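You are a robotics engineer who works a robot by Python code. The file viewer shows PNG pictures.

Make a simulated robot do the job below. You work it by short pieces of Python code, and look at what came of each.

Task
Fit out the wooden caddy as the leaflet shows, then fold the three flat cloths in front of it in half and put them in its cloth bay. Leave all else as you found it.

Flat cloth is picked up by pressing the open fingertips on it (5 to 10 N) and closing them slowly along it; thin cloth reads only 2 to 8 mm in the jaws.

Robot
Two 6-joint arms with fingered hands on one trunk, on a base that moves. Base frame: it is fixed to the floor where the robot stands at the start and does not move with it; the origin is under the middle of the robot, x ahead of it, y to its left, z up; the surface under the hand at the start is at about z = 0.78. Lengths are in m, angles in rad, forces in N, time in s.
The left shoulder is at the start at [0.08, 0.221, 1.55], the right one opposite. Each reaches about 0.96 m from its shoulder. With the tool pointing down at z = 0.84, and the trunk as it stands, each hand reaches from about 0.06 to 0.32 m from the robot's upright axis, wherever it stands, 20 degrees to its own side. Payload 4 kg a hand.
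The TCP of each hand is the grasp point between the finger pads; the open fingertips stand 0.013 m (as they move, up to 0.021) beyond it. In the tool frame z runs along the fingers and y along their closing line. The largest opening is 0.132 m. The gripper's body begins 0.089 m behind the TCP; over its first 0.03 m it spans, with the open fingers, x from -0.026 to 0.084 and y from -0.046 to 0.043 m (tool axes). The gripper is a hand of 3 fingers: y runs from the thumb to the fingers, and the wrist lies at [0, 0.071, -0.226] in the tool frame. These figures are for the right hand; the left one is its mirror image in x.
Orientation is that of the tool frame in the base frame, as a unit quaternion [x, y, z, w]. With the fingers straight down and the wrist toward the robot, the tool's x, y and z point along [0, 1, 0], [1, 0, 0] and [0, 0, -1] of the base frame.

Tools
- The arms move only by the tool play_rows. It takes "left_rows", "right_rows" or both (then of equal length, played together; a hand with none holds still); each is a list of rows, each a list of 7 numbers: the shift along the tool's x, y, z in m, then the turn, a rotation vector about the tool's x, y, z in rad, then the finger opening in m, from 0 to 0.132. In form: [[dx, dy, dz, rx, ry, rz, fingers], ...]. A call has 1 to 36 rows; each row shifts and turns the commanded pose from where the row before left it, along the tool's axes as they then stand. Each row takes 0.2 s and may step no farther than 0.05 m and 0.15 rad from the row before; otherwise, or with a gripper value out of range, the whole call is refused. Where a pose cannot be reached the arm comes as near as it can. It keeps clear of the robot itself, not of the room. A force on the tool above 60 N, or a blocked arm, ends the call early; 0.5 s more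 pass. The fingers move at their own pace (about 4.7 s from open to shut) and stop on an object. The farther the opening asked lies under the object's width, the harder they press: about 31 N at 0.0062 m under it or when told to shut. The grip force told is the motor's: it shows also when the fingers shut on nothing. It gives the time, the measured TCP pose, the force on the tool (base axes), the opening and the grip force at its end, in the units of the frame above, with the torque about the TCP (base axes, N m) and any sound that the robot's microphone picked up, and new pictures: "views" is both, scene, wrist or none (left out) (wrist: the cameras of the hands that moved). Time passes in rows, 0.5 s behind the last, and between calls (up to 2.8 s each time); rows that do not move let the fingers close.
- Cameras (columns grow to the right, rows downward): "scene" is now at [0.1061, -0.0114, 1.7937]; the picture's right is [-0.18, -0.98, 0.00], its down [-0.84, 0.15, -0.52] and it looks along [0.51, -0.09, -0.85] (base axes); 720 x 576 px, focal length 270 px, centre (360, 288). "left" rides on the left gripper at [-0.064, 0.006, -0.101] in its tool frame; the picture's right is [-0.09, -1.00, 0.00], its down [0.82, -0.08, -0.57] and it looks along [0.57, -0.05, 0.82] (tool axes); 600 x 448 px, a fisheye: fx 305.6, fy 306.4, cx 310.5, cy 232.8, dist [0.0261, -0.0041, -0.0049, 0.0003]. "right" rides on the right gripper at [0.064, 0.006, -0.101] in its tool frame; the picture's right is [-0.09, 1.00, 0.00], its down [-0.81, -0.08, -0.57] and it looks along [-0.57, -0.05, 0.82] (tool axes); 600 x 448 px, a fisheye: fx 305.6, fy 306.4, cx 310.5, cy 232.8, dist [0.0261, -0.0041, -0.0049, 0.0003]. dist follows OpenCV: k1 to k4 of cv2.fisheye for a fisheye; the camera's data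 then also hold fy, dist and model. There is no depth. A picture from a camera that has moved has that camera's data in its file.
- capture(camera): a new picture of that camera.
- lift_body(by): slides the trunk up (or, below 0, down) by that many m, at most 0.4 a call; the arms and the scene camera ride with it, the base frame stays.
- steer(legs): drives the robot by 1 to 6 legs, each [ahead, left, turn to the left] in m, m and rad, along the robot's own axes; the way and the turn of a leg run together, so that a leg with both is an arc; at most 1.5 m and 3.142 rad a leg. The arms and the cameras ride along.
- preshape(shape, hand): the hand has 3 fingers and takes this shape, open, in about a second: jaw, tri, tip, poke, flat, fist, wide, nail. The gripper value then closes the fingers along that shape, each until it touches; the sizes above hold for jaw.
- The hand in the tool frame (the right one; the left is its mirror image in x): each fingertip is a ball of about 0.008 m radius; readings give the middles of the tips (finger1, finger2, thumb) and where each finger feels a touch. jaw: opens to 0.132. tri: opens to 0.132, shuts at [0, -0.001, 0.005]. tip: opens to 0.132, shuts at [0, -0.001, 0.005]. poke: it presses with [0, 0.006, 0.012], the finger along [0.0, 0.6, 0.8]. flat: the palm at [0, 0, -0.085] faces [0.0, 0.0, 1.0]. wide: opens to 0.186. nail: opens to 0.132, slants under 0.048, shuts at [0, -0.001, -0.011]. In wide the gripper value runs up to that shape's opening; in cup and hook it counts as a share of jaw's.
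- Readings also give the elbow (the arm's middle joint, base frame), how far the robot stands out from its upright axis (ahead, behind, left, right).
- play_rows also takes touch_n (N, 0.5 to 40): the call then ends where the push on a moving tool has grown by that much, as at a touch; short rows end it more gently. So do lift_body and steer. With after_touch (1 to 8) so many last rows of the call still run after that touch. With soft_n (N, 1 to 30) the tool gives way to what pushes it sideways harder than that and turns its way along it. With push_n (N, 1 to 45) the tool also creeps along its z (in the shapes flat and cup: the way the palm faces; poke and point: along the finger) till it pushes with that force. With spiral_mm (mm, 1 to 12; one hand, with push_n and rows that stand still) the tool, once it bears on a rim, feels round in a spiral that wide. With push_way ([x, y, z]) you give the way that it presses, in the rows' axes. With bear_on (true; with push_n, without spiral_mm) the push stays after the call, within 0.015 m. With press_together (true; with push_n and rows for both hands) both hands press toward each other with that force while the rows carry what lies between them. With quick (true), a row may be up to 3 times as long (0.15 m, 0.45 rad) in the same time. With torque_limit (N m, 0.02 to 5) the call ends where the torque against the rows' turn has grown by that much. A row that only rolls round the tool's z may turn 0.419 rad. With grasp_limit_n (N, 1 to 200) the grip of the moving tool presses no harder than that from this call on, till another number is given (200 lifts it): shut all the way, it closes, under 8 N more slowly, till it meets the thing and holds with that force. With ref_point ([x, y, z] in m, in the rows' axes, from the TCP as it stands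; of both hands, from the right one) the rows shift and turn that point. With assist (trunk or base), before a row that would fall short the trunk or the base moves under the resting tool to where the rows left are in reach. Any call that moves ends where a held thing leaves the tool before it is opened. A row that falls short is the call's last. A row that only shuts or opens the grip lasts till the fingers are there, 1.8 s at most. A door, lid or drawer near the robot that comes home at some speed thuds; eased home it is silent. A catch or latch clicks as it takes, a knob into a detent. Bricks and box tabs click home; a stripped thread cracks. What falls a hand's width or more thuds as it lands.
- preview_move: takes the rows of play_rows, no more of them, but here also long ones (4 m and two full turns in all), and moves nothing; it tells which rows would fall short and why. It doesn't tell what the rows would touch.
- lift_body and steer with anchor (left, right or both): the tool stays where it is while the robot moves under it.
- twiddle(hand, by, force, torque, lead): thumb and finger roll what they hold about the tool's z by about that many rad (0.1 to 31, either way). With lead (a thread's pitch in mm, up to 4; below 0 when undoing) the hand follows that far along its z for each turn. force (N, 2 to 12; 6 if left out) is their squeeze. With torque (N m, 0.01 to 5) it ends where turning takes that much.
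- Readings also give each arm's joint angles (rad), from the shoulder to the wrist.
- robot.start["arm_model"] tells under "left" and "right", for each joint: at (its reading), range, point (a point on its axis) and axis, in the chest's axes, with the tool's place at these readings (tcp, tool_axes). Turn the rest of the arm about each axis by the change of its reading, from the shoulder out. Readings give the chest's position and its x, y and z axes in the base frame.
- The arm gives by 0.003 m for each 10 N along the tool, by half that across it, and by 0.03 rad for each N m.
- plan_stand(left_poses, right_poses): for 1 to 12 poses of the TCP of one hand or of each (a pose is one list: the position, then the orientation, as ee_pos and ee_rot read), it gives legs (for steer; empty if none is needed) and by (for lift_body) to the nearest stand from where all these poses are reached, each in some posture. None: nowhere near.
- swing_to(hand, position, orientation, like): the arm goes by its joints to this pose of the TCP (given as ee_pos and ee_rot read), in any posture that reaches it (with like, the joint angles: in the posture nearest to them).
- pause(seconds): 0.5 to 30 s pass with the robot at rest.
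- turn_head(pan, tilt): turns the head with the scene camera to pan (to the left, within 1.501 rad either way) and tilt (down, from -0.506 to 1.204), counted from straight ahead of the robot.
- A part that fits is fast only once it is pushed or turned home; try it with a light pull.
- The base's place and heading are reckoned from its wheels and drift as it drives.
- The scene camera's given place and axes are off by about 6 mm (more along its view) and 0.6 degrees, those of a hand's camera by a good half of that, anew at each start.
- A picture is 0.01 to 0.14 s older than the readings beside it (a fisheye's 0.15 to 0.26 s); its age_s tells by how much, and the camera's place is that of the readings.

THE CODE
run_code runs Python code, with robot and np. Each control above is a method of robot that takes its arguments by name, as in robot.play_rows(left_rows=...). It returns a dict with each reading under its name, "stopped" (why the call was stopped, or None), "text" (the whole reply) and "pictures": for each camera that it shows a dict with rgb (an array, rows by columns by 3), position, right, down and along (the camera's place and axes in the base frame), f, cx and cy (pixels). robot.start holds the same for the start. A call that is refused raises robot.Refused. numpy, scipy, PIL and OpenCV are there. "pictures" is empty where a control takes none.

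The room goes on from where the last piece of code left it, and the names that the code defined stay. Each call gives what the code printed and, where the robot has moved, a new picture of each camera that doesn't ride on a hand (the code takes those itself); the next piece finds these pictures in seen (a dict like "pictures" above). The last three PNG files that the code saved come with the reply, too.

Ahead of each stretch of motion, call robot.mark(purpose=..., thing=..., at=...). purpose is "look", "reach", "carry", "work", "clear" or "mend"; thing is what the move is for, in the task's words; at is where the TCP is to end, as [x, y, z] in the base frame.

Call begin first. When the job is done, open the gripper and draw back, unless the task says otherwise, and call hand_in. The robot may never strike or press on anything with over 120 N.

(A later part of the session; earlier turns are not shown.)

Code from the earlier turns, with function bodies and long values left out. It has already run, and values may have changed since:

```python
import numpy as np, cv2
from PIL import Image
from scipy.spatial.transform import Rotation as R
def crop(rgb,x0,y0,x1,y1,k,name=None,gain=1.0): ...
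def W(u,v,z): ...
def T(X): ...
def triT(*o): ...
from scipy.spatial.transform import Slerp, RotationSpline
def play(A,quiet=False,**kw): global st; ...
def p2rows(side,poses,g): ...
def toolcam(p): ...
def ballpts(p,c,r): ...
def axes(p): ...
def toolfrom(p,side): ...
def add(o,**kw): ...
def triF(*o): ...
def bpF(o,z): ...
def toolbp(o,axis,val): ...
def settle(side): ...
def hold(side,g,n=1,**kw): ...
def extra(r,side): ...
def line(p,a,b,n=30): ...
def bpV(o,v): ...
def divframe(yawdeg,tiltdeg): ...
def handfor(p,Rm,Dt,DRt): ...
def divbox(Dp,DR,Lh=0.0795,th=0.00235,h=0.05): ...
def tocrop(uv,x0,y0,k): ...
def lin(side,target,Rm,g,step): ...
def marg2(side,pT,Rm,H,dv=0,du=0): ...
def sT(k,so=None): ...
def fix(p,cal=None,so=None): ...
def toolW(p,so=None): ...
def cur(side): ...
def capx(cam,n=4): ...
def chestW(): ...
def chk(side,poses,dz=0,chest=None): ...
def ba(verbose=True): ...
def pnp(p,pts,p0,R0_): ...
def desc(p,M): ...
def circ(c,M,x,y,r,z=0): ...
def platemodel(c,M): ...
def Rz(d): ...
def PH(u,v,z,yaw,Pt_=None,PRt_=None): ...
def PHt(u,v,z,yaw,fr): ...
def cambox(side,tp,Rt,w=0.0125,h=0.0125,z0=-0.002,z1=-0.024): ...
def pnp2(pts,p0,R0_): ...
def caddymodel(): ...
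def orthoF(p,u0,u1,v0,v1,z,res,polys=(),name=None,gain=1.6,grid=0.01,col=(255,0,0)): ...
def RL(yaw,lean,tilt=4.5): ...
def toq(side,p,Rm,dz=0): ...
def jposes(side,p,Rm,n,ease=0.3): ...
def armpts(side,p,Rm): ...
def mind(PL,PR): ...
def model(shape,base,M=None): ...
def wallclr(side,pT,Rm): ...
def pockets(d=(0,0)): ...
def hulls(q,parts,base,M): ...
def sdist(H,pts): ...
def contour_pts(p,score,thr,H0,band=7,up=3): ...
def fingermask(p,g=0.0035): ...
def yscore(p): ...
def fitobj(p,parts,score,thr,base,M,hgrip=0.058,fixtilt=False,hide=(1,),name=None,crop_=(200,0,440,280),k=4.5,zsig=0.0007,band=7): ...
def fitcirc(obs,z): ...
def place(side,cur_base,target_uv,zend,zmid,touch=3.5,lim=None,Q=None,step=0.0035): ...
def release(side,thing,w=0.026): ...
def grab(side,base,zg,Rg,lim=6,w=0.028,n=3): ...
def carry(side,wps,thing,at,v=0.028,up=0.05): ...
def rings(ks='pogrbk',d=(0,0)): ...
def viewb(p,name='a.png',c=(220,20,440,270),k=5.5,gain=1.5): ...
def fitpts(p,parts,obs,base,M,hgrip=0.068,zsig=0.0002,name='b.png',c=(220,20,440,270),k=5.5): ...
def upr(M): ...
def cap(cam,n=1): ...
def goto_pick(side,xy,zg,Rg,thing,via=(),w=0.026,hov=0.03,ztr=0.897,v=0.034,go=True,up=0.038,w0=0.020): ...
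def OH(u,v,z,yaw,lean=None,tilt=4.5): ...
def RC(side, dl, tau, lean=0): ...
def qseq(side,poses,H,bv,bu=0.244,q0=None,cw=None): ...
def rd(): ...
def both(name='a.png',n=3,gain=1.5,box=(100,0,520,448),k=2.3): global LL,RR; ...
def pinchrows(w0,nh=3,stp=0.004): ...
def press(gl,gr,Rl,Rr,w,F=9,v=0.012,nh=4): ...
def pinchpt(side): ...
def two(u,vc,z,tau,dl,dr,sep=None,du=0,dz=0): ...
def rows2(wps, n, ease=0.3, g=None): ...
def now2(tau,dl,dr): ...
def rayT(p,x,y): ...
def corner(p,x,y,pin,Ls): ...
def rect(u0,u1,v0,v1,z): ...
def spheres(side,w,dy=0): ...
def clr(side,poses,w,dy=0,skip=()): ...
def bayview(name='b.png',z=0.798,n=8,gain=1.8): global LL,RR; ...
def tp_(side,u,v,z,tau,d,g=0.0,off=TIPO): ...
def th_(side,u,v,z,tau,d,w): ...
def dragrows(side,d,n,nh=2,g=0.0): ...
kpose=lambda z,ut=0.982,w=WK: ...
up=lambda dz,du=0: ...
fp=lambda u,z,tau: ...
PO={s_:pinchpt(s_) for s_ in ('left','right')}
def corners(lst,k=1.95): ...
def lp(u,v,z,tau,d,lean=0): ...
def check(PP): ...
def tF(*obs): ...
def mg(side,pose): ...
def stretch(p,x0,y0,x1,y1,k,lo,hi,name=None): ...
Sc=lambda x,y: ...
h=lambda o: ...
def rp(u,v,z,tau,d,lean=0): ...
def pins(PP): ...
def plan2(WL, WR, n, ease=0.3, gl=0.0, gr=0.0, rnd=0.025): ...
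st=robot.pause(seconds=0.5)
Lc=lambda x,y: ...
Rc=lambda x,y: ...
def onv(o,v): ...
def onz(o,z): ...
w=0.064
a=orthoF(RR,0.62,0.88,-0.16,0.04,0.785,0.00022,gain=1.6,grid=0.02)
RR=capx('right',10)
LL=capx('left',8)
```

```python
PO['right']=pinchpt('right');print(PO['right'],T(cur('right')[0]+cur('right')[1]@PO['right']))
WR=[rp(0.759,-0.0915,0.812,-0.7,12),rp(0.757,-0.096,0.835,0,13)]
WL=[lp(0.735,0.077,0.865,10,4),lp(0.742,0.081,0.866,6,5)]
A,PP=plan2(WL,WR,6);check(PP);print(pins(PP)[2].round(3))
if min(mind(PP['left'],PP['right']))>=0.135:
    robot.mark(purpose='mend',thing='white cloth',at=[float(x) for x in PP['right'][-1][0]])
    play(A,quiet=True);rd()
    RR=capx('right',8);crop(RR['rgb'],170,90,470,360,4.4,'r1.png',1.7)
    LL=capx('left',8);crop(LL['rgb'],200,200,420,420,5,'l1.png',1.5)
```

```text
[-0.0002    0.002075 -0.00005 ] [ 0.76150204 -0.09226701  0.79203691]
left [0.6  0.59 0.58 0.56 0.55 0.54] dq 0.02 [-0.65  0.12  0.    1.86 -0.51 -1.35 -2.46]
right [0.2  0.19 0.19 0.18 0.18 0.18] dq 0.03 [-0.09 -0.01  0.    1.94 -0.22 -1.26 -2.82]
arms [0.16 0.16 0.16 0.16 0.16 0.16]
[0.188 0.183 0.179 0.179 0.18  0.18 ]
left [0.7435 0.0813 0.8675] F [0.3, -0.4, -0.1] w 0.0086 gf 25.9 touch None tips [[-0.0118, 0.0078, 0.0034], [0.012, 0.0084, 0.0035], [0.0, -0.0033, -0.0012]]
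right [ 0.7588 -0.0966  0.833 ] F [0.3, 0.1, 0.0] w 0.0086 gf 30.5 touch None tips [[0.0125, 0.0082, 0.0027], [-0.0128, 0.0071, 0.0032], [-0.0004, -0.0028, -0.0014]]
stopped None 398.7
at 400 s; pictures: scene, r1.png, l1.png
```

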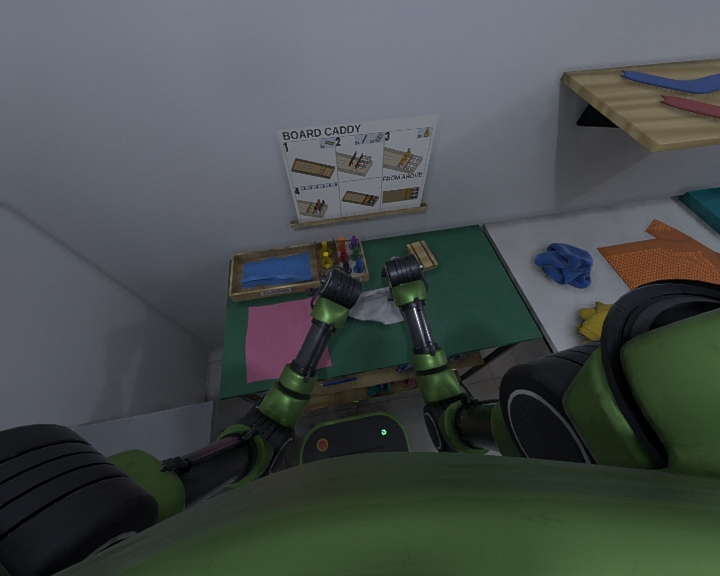

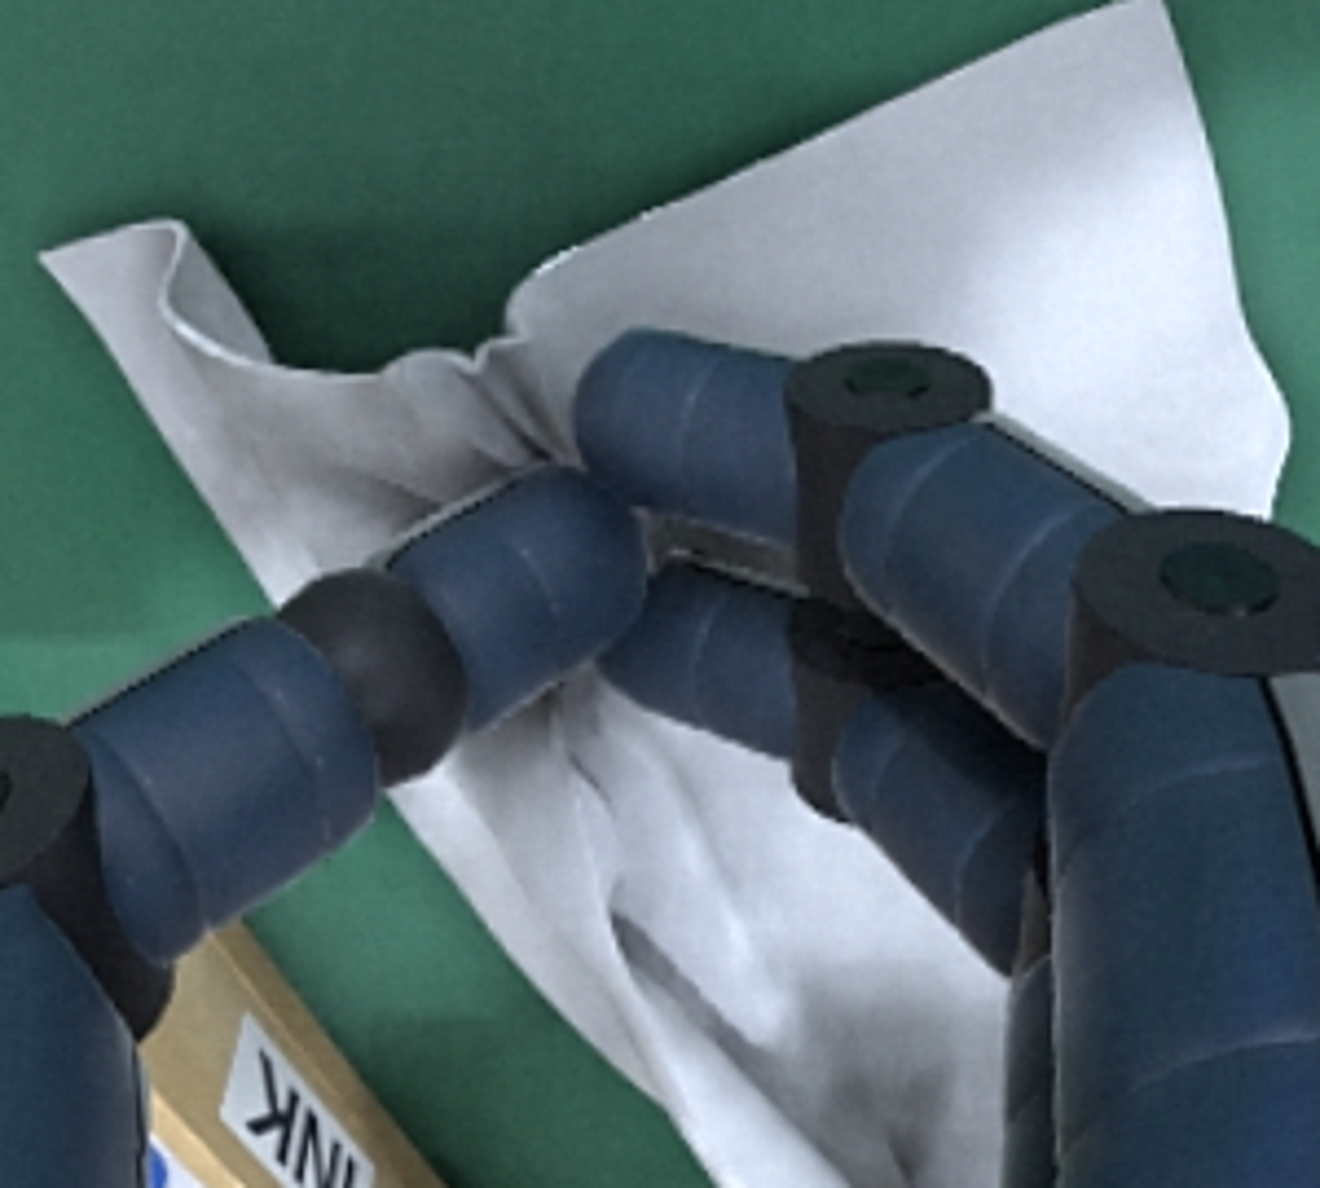

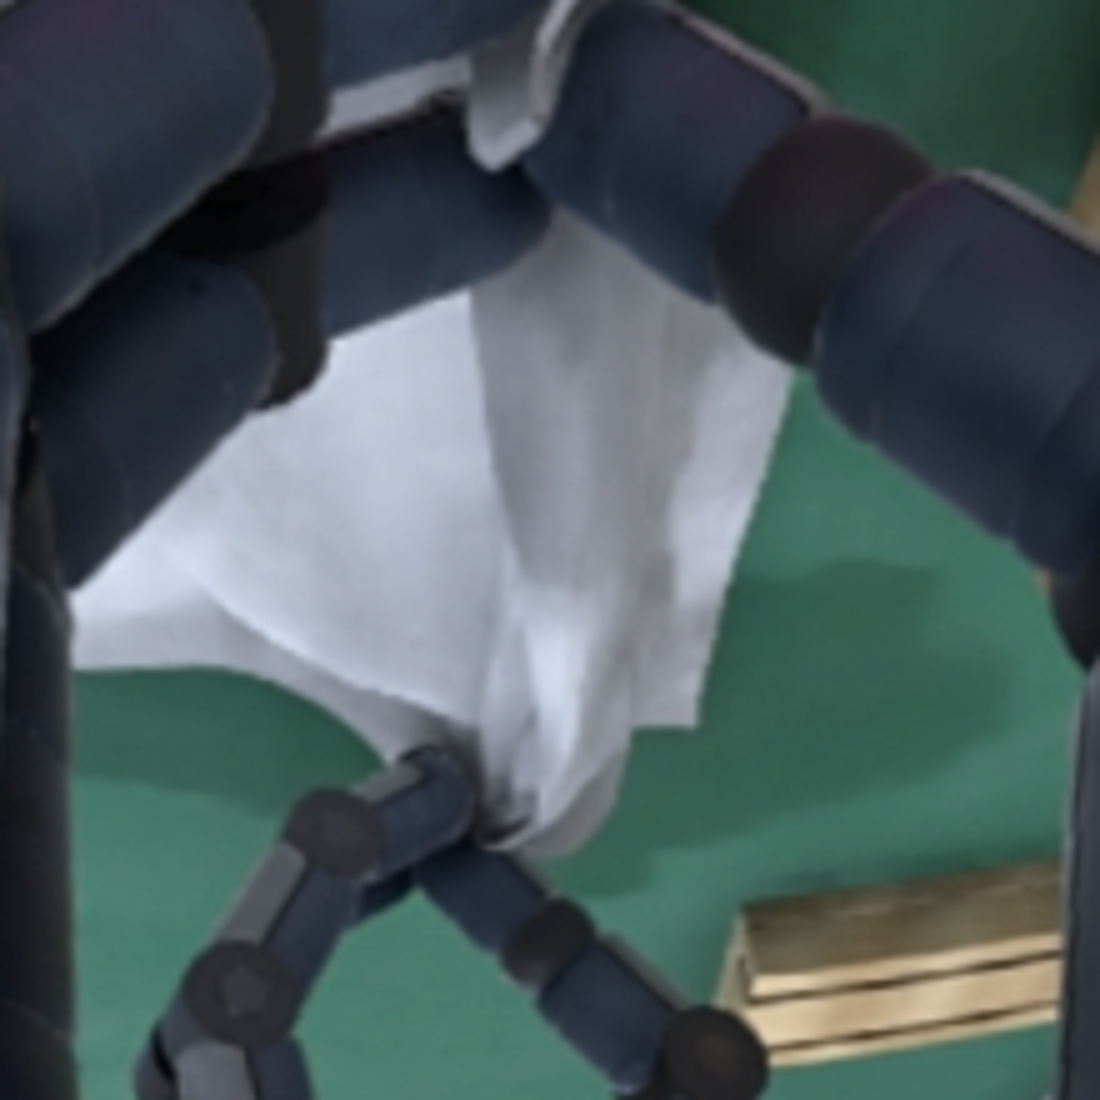

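```python
play({'right_rows':[[0,0,0,0,0,0,0.048]]*2},quiet=True);rd()
```

```text
left [0.7435 0.0812 0.8675] F [0.5, -0.6, -0.3] w 0.0086 gf 25.4 touch None tips [[-0.0118, 0.0078, 0.0034], [0.012, 0.0084, 0.0035], [0.0, -0.0033, -0.0012]]
right [ 0.7589 -0.0966  0.833 ] F [0.2, 0.1, -0.1] w 0.0482 gf 0.0 touch None tips [[0.0124, 0.0318, 0.0062], [-0.0123, 0.0324, 0.0049], [0.0003, -0.0328, 0.0045]]
stopped None 403.9
at 404 s; pictures: scene
```

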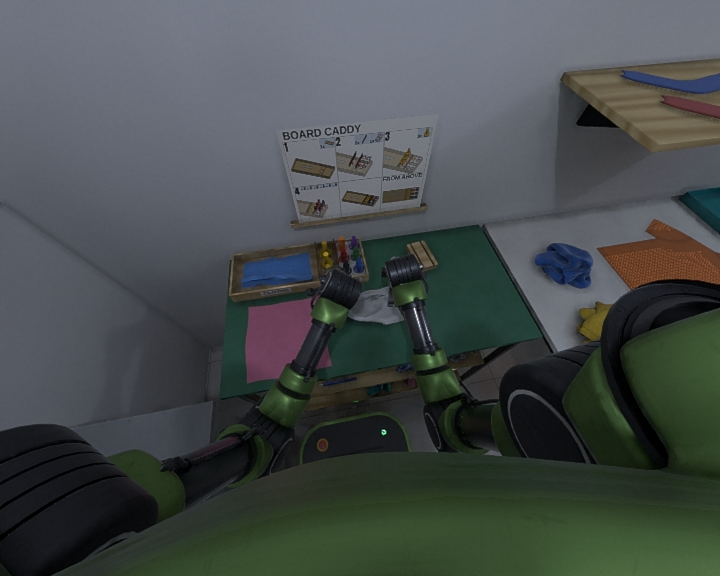

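```python
RR=capx('right',8);crop(RR['rgb'],170,90,470,360,4.4,'r1.png',1.7)
LL=capx('left',8);crop(LL['rgb'],200,200,420,420,5,'l1.png',1.5)
a=orthoF(LL,0.64,0.88,-0.16,0.06,0.80,0.00026,gain=1.6,grid=0.02);b=orthoF(RR,0.64,0.88,-0.16,0.06,0.80,0.00026,gain=1.6,grid=0.02)
Image.fromarray(np.hstack([a,b])).save('o.png')
```

```text
at 407 s; pictures: r1.png, l1.png, o.png
```

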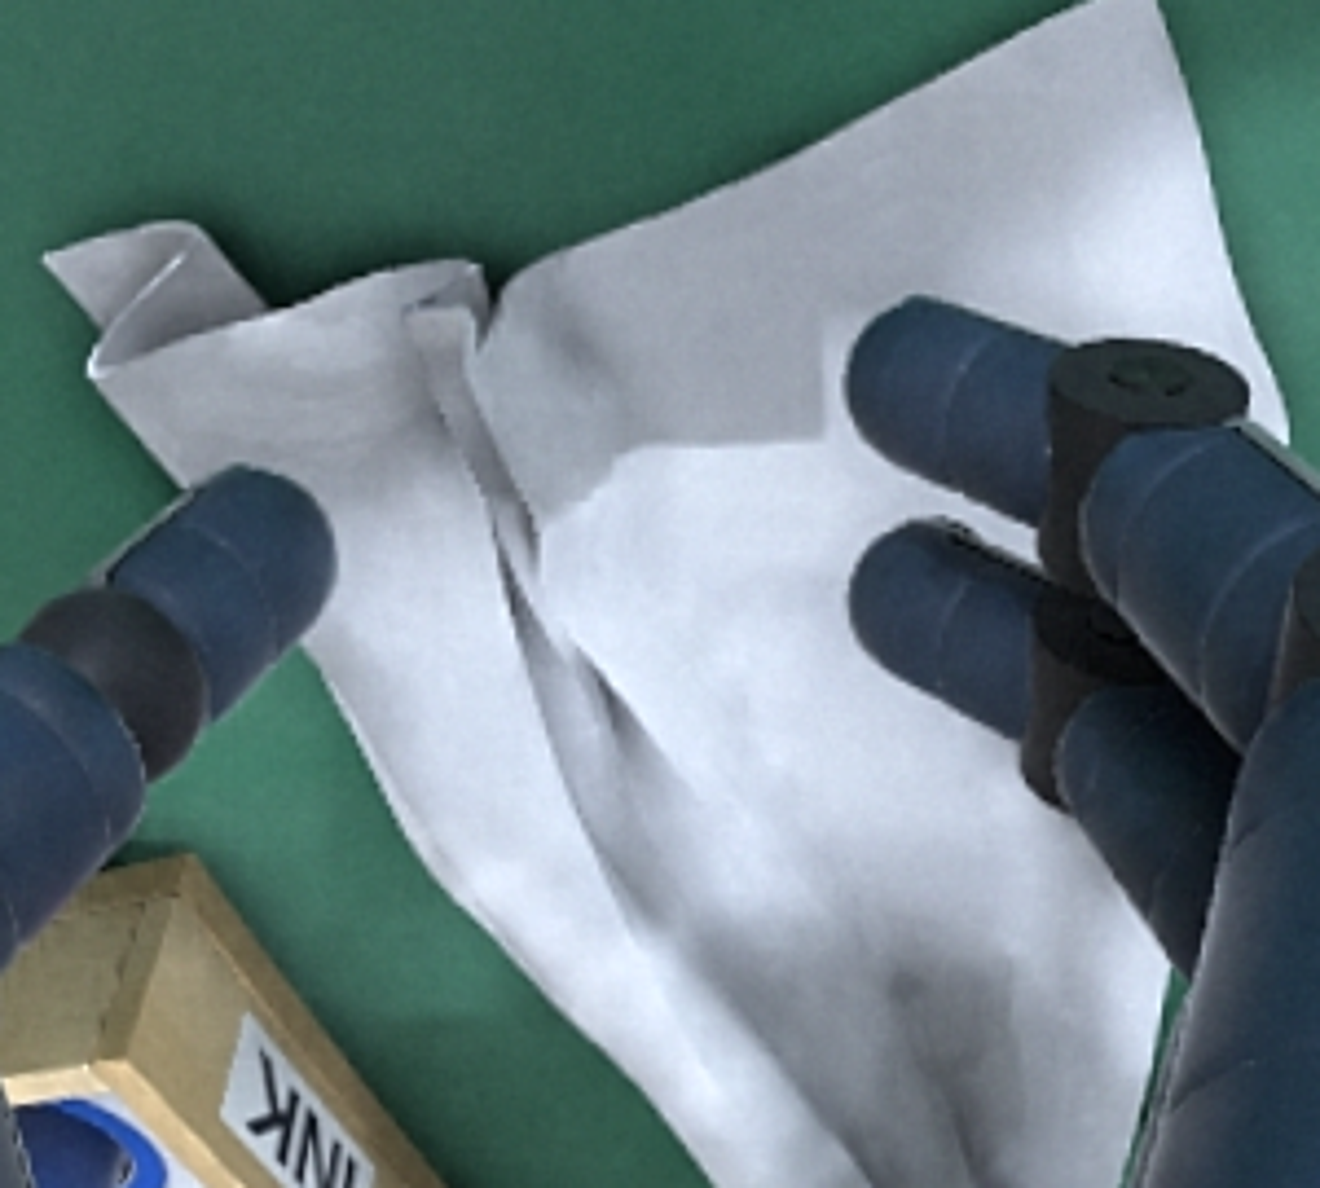

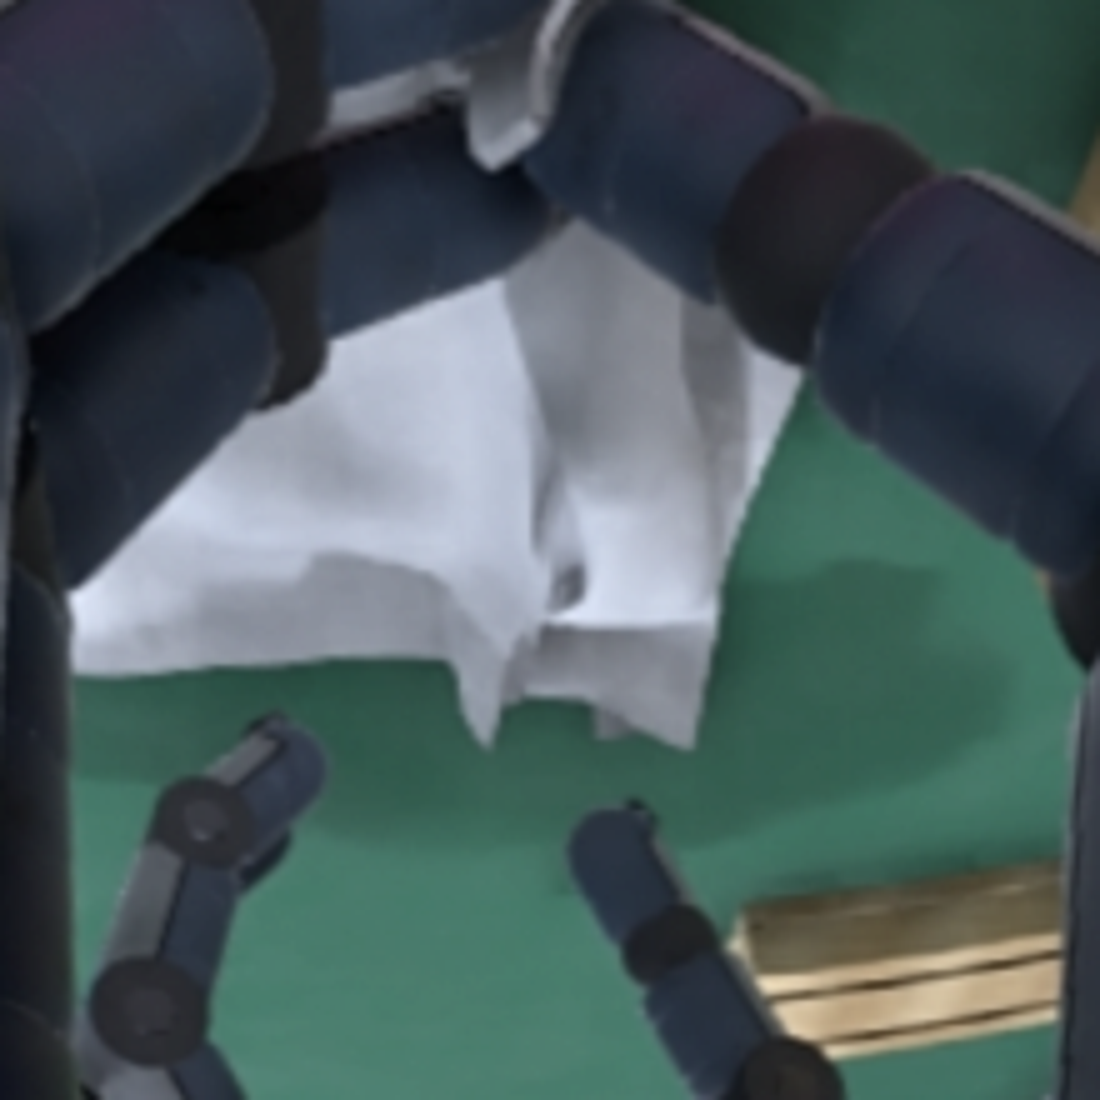

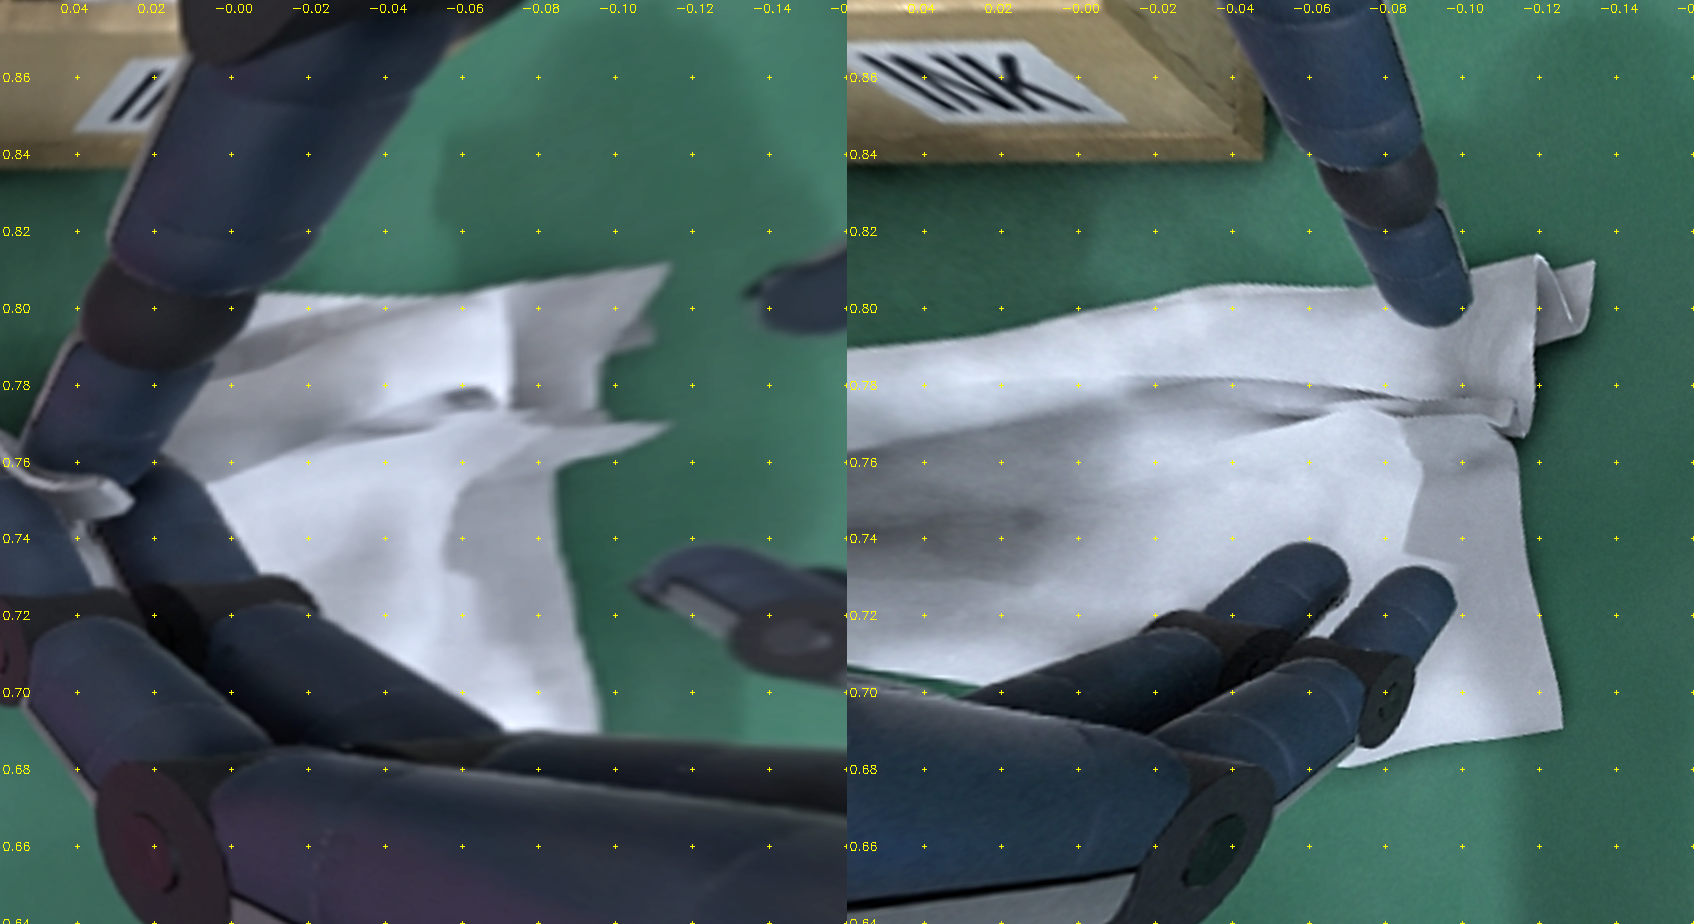

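```python
w=0.021;Rr=RC('right',11,-0.7)
g=W(0.7725,-0.087,0.7975);p0,M0=cur('right')
sl=Slerp([0,1],R.from_matrix([M0,Rr]));ps=[]
top=W(0.7715,-0.087,0.822)
for t in (0.15,0.4,0.65,0.88,1.0): ps.append((p0*(1-t)+top*t,sl([t]).as_matrix()[0]))
for t in (0.12,0.32,0.55,0.78,0.93,1.0): ps.append((top*(1-t)+g*t,Rr))
rr=p2rows('right',ps,w)
for r_ in rr: r_[6]=w
check({'left':[cur('left')]*len(ps),'right':ps})
robot.mark(purpose='mend',thing='white cloth',at=[float(x) for x in g])
play({'right_rows':rr},quiet=True);rd()
play({'right_rows':[[0,0,0,0,0,0,w]]*4},quiet=True,push_n=9);rd()
RR=capx('right',8);crop(RR['rgb'],190,110,430,340,5.4,'r1.png',1.7)
LL=capx('left',8);crop(LL['rgb'],220,200,400,380,6,'l1.png',1.5)
```

```text
left [0.54 0.54 0.54 0.54 0.54 0.54 0.54 0.54 0.54 0.54 0.54] dq 0.0 [-0.65  0.12  0.    1.86 -0.51 -1.35 -2.46]
right [0.18 0.18 0.17 0.17 0.17 0.17 0.18 0.18 0.18 0.18 0.19] dq 0.02 [-0.11  0.02  0.    1.81 -0.21 -1.16 -2.82]
arms [0.16 0.16 0.15 0.15 0.15 0.15 0.15 0.15 0.15 0.15 0.15]
left [0.7435 0.0812 0.8675] F [0.4, -0.4, -0.2] w 0.0086 gf 26.1 touch None tips [[-0.0118, 0.0078, 0.0034], [0.012, 0.0084, 0.0035], [0.0, -0.0033, -0.0012]]
right [ 0.7721 -0.0867  0.7977] F [0.3, 0.1, 0.6] w 0.0207 gf 0.1 touch None tips [[0.0122, 0.0182, 0.0054], [-0.012, 0.0184, 0.0059], [-0.0002, -0.0199, 0.0036]]
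stopped None 412.1
left [0.7435 0.0814 0.8673] F [-0.1, -0.5, 0.2] w 0.0086 gf 26.1 touch None tips [[-0.0118, 0.0078, 0.0034], [0.012, 0.0084, 0.0035], [0.0, -0.0033, -0.0012]]
right [ 0.7734 -0.0869  0.7952] F [-0.3, 0.1, 8.8] w 0.0216 gf 0.0 touch None tips [[0.0123, 0.0192, 0.0049], [-0.012, 0.0184, 0.0059], [0.0005, -0.0196, 0.0048]]
stopped None 413.4
at 415 s; pictures: scene, r1.png, l1.png
```

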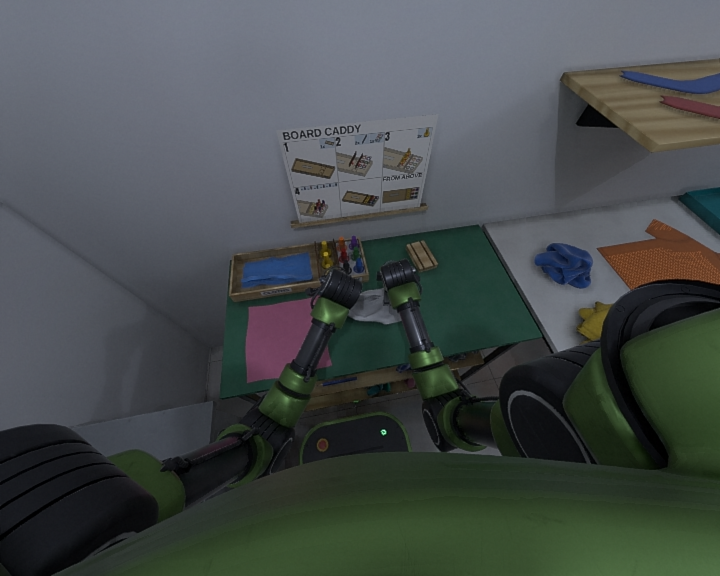

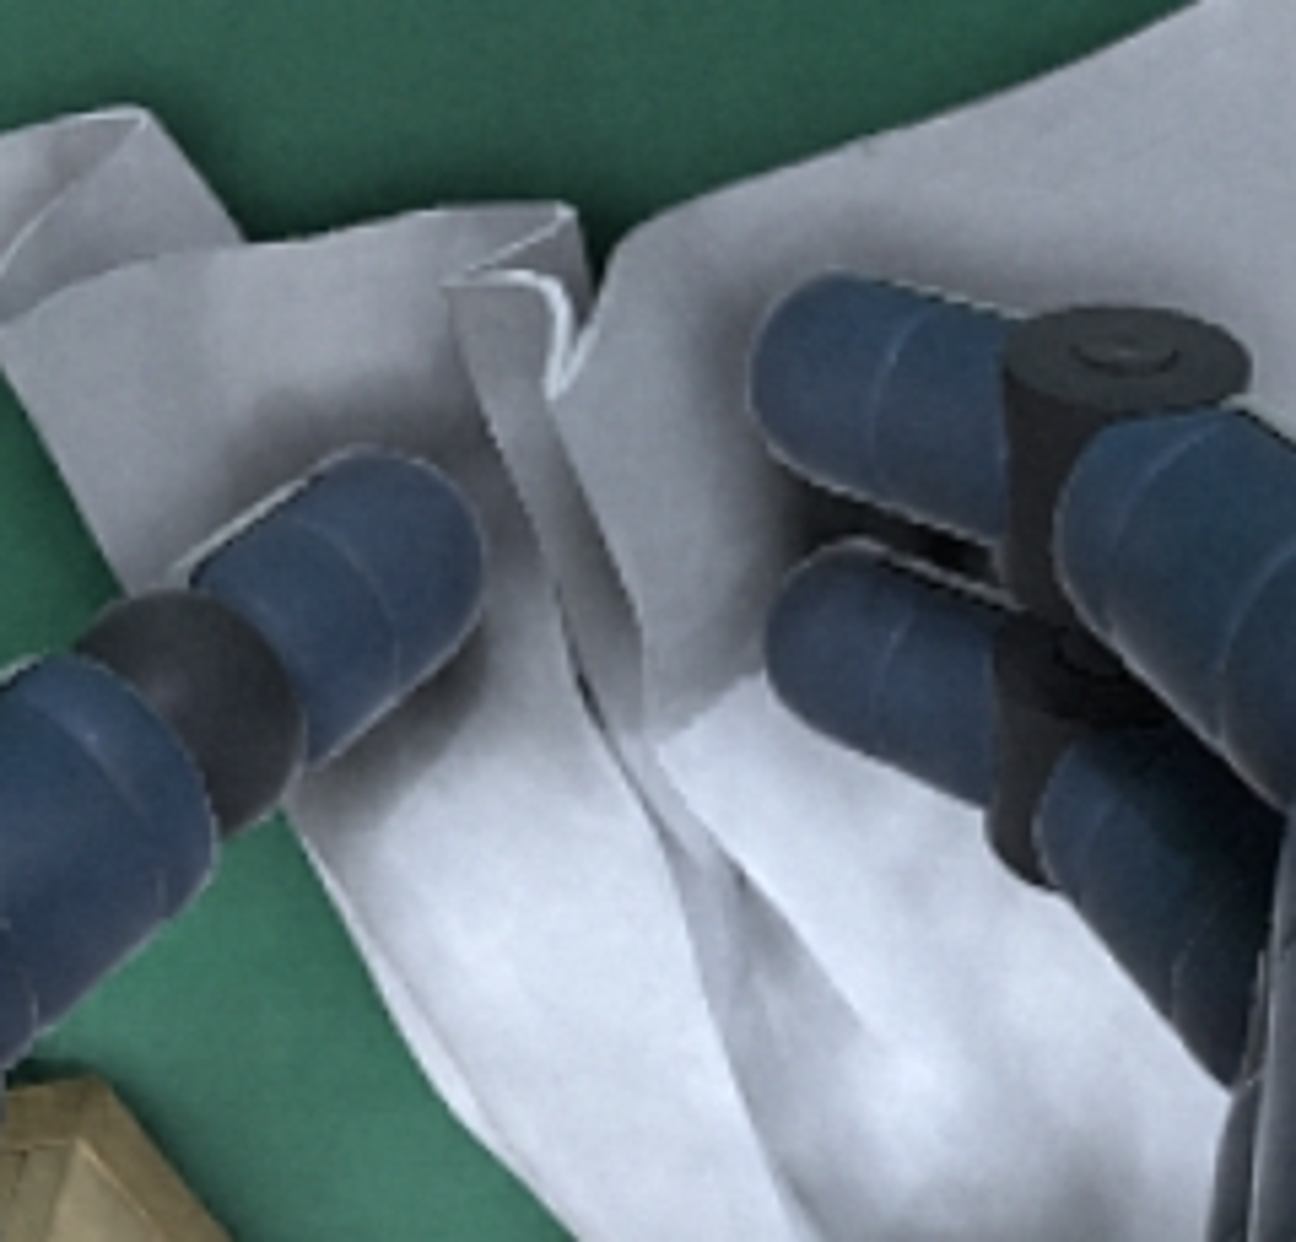

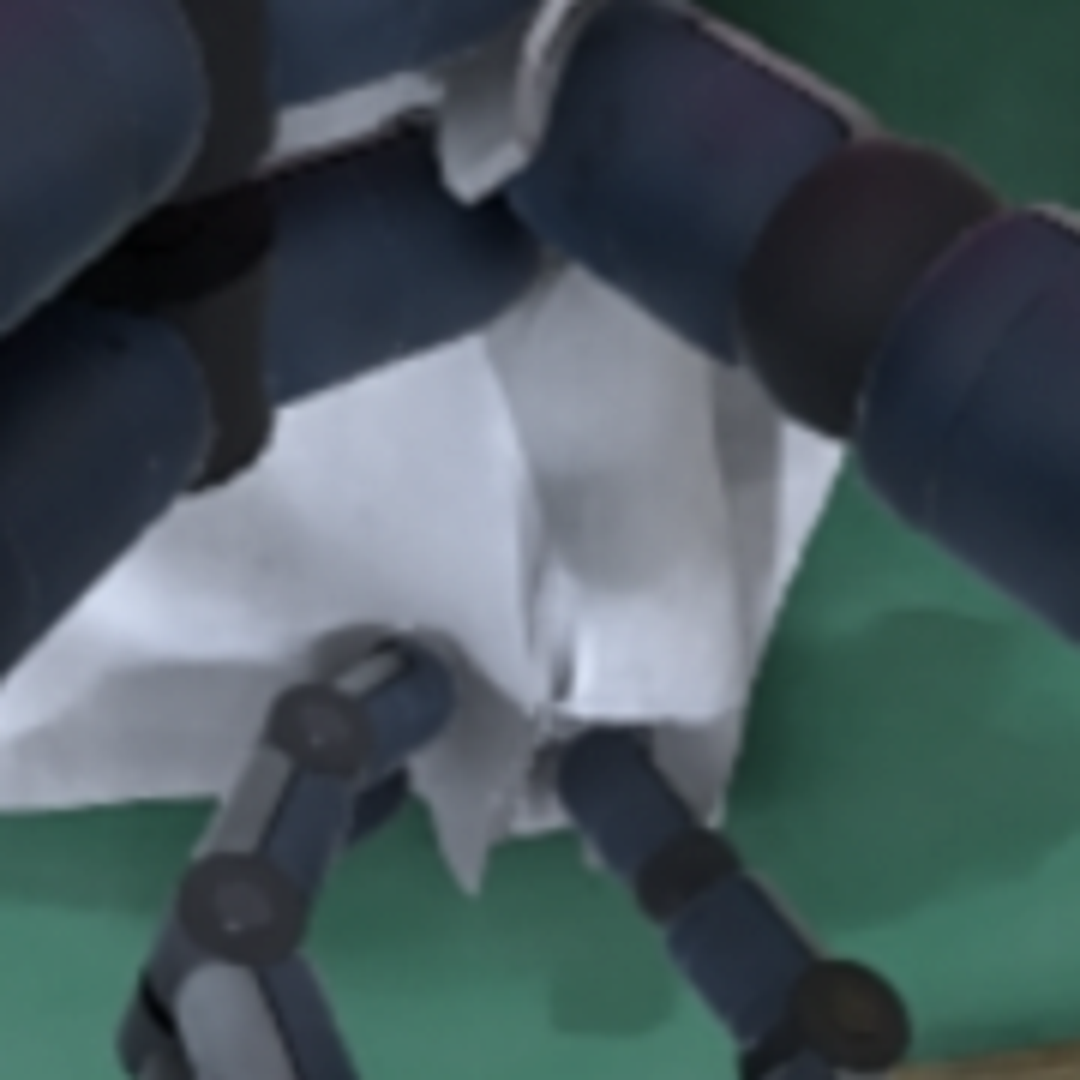

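```python
play({'right_rows':[[0,0,0,0,0,0,0.0]]*2},quiet=True);rd()
RR=capx('right',10);crop(RR['rgb'],190,110,430,340,5.4,'r1.png',1.7)
LL=capx('left',8);crop(LL['rgb'],220,200,400,380,6,'l1.png',1.5)
Image.fromarray(orthoF(RR,0.62,0.88,-0.16,0.04,0.785,0.00022,gain=1.6,grid=0.02)).save('o.png')
```

```text
left [0.7434 0.0813 0.8676] F [0.3, -1.1, -0.1] w 0.0086 gf 26.0 touch None tips [[-0.0118, 0.0078, 0.0034], [0.012, 0.0084, 0.0035], [0.0, -0.0033, -0.0012]]
right [ 0.7723 -0.0869  0.7937] F [-1.8, 0.8, 6.3] w 0.0059 gf 30.6 touch None tips [[0.0121, 0.003, 0.004], [-0.012, 0.0009, 0.0025], [-0.0007, -0.0121, 0.001]]
stopped None 419.4
at 419 s; pictures: scene, r1.png, l1.png, o.png
```

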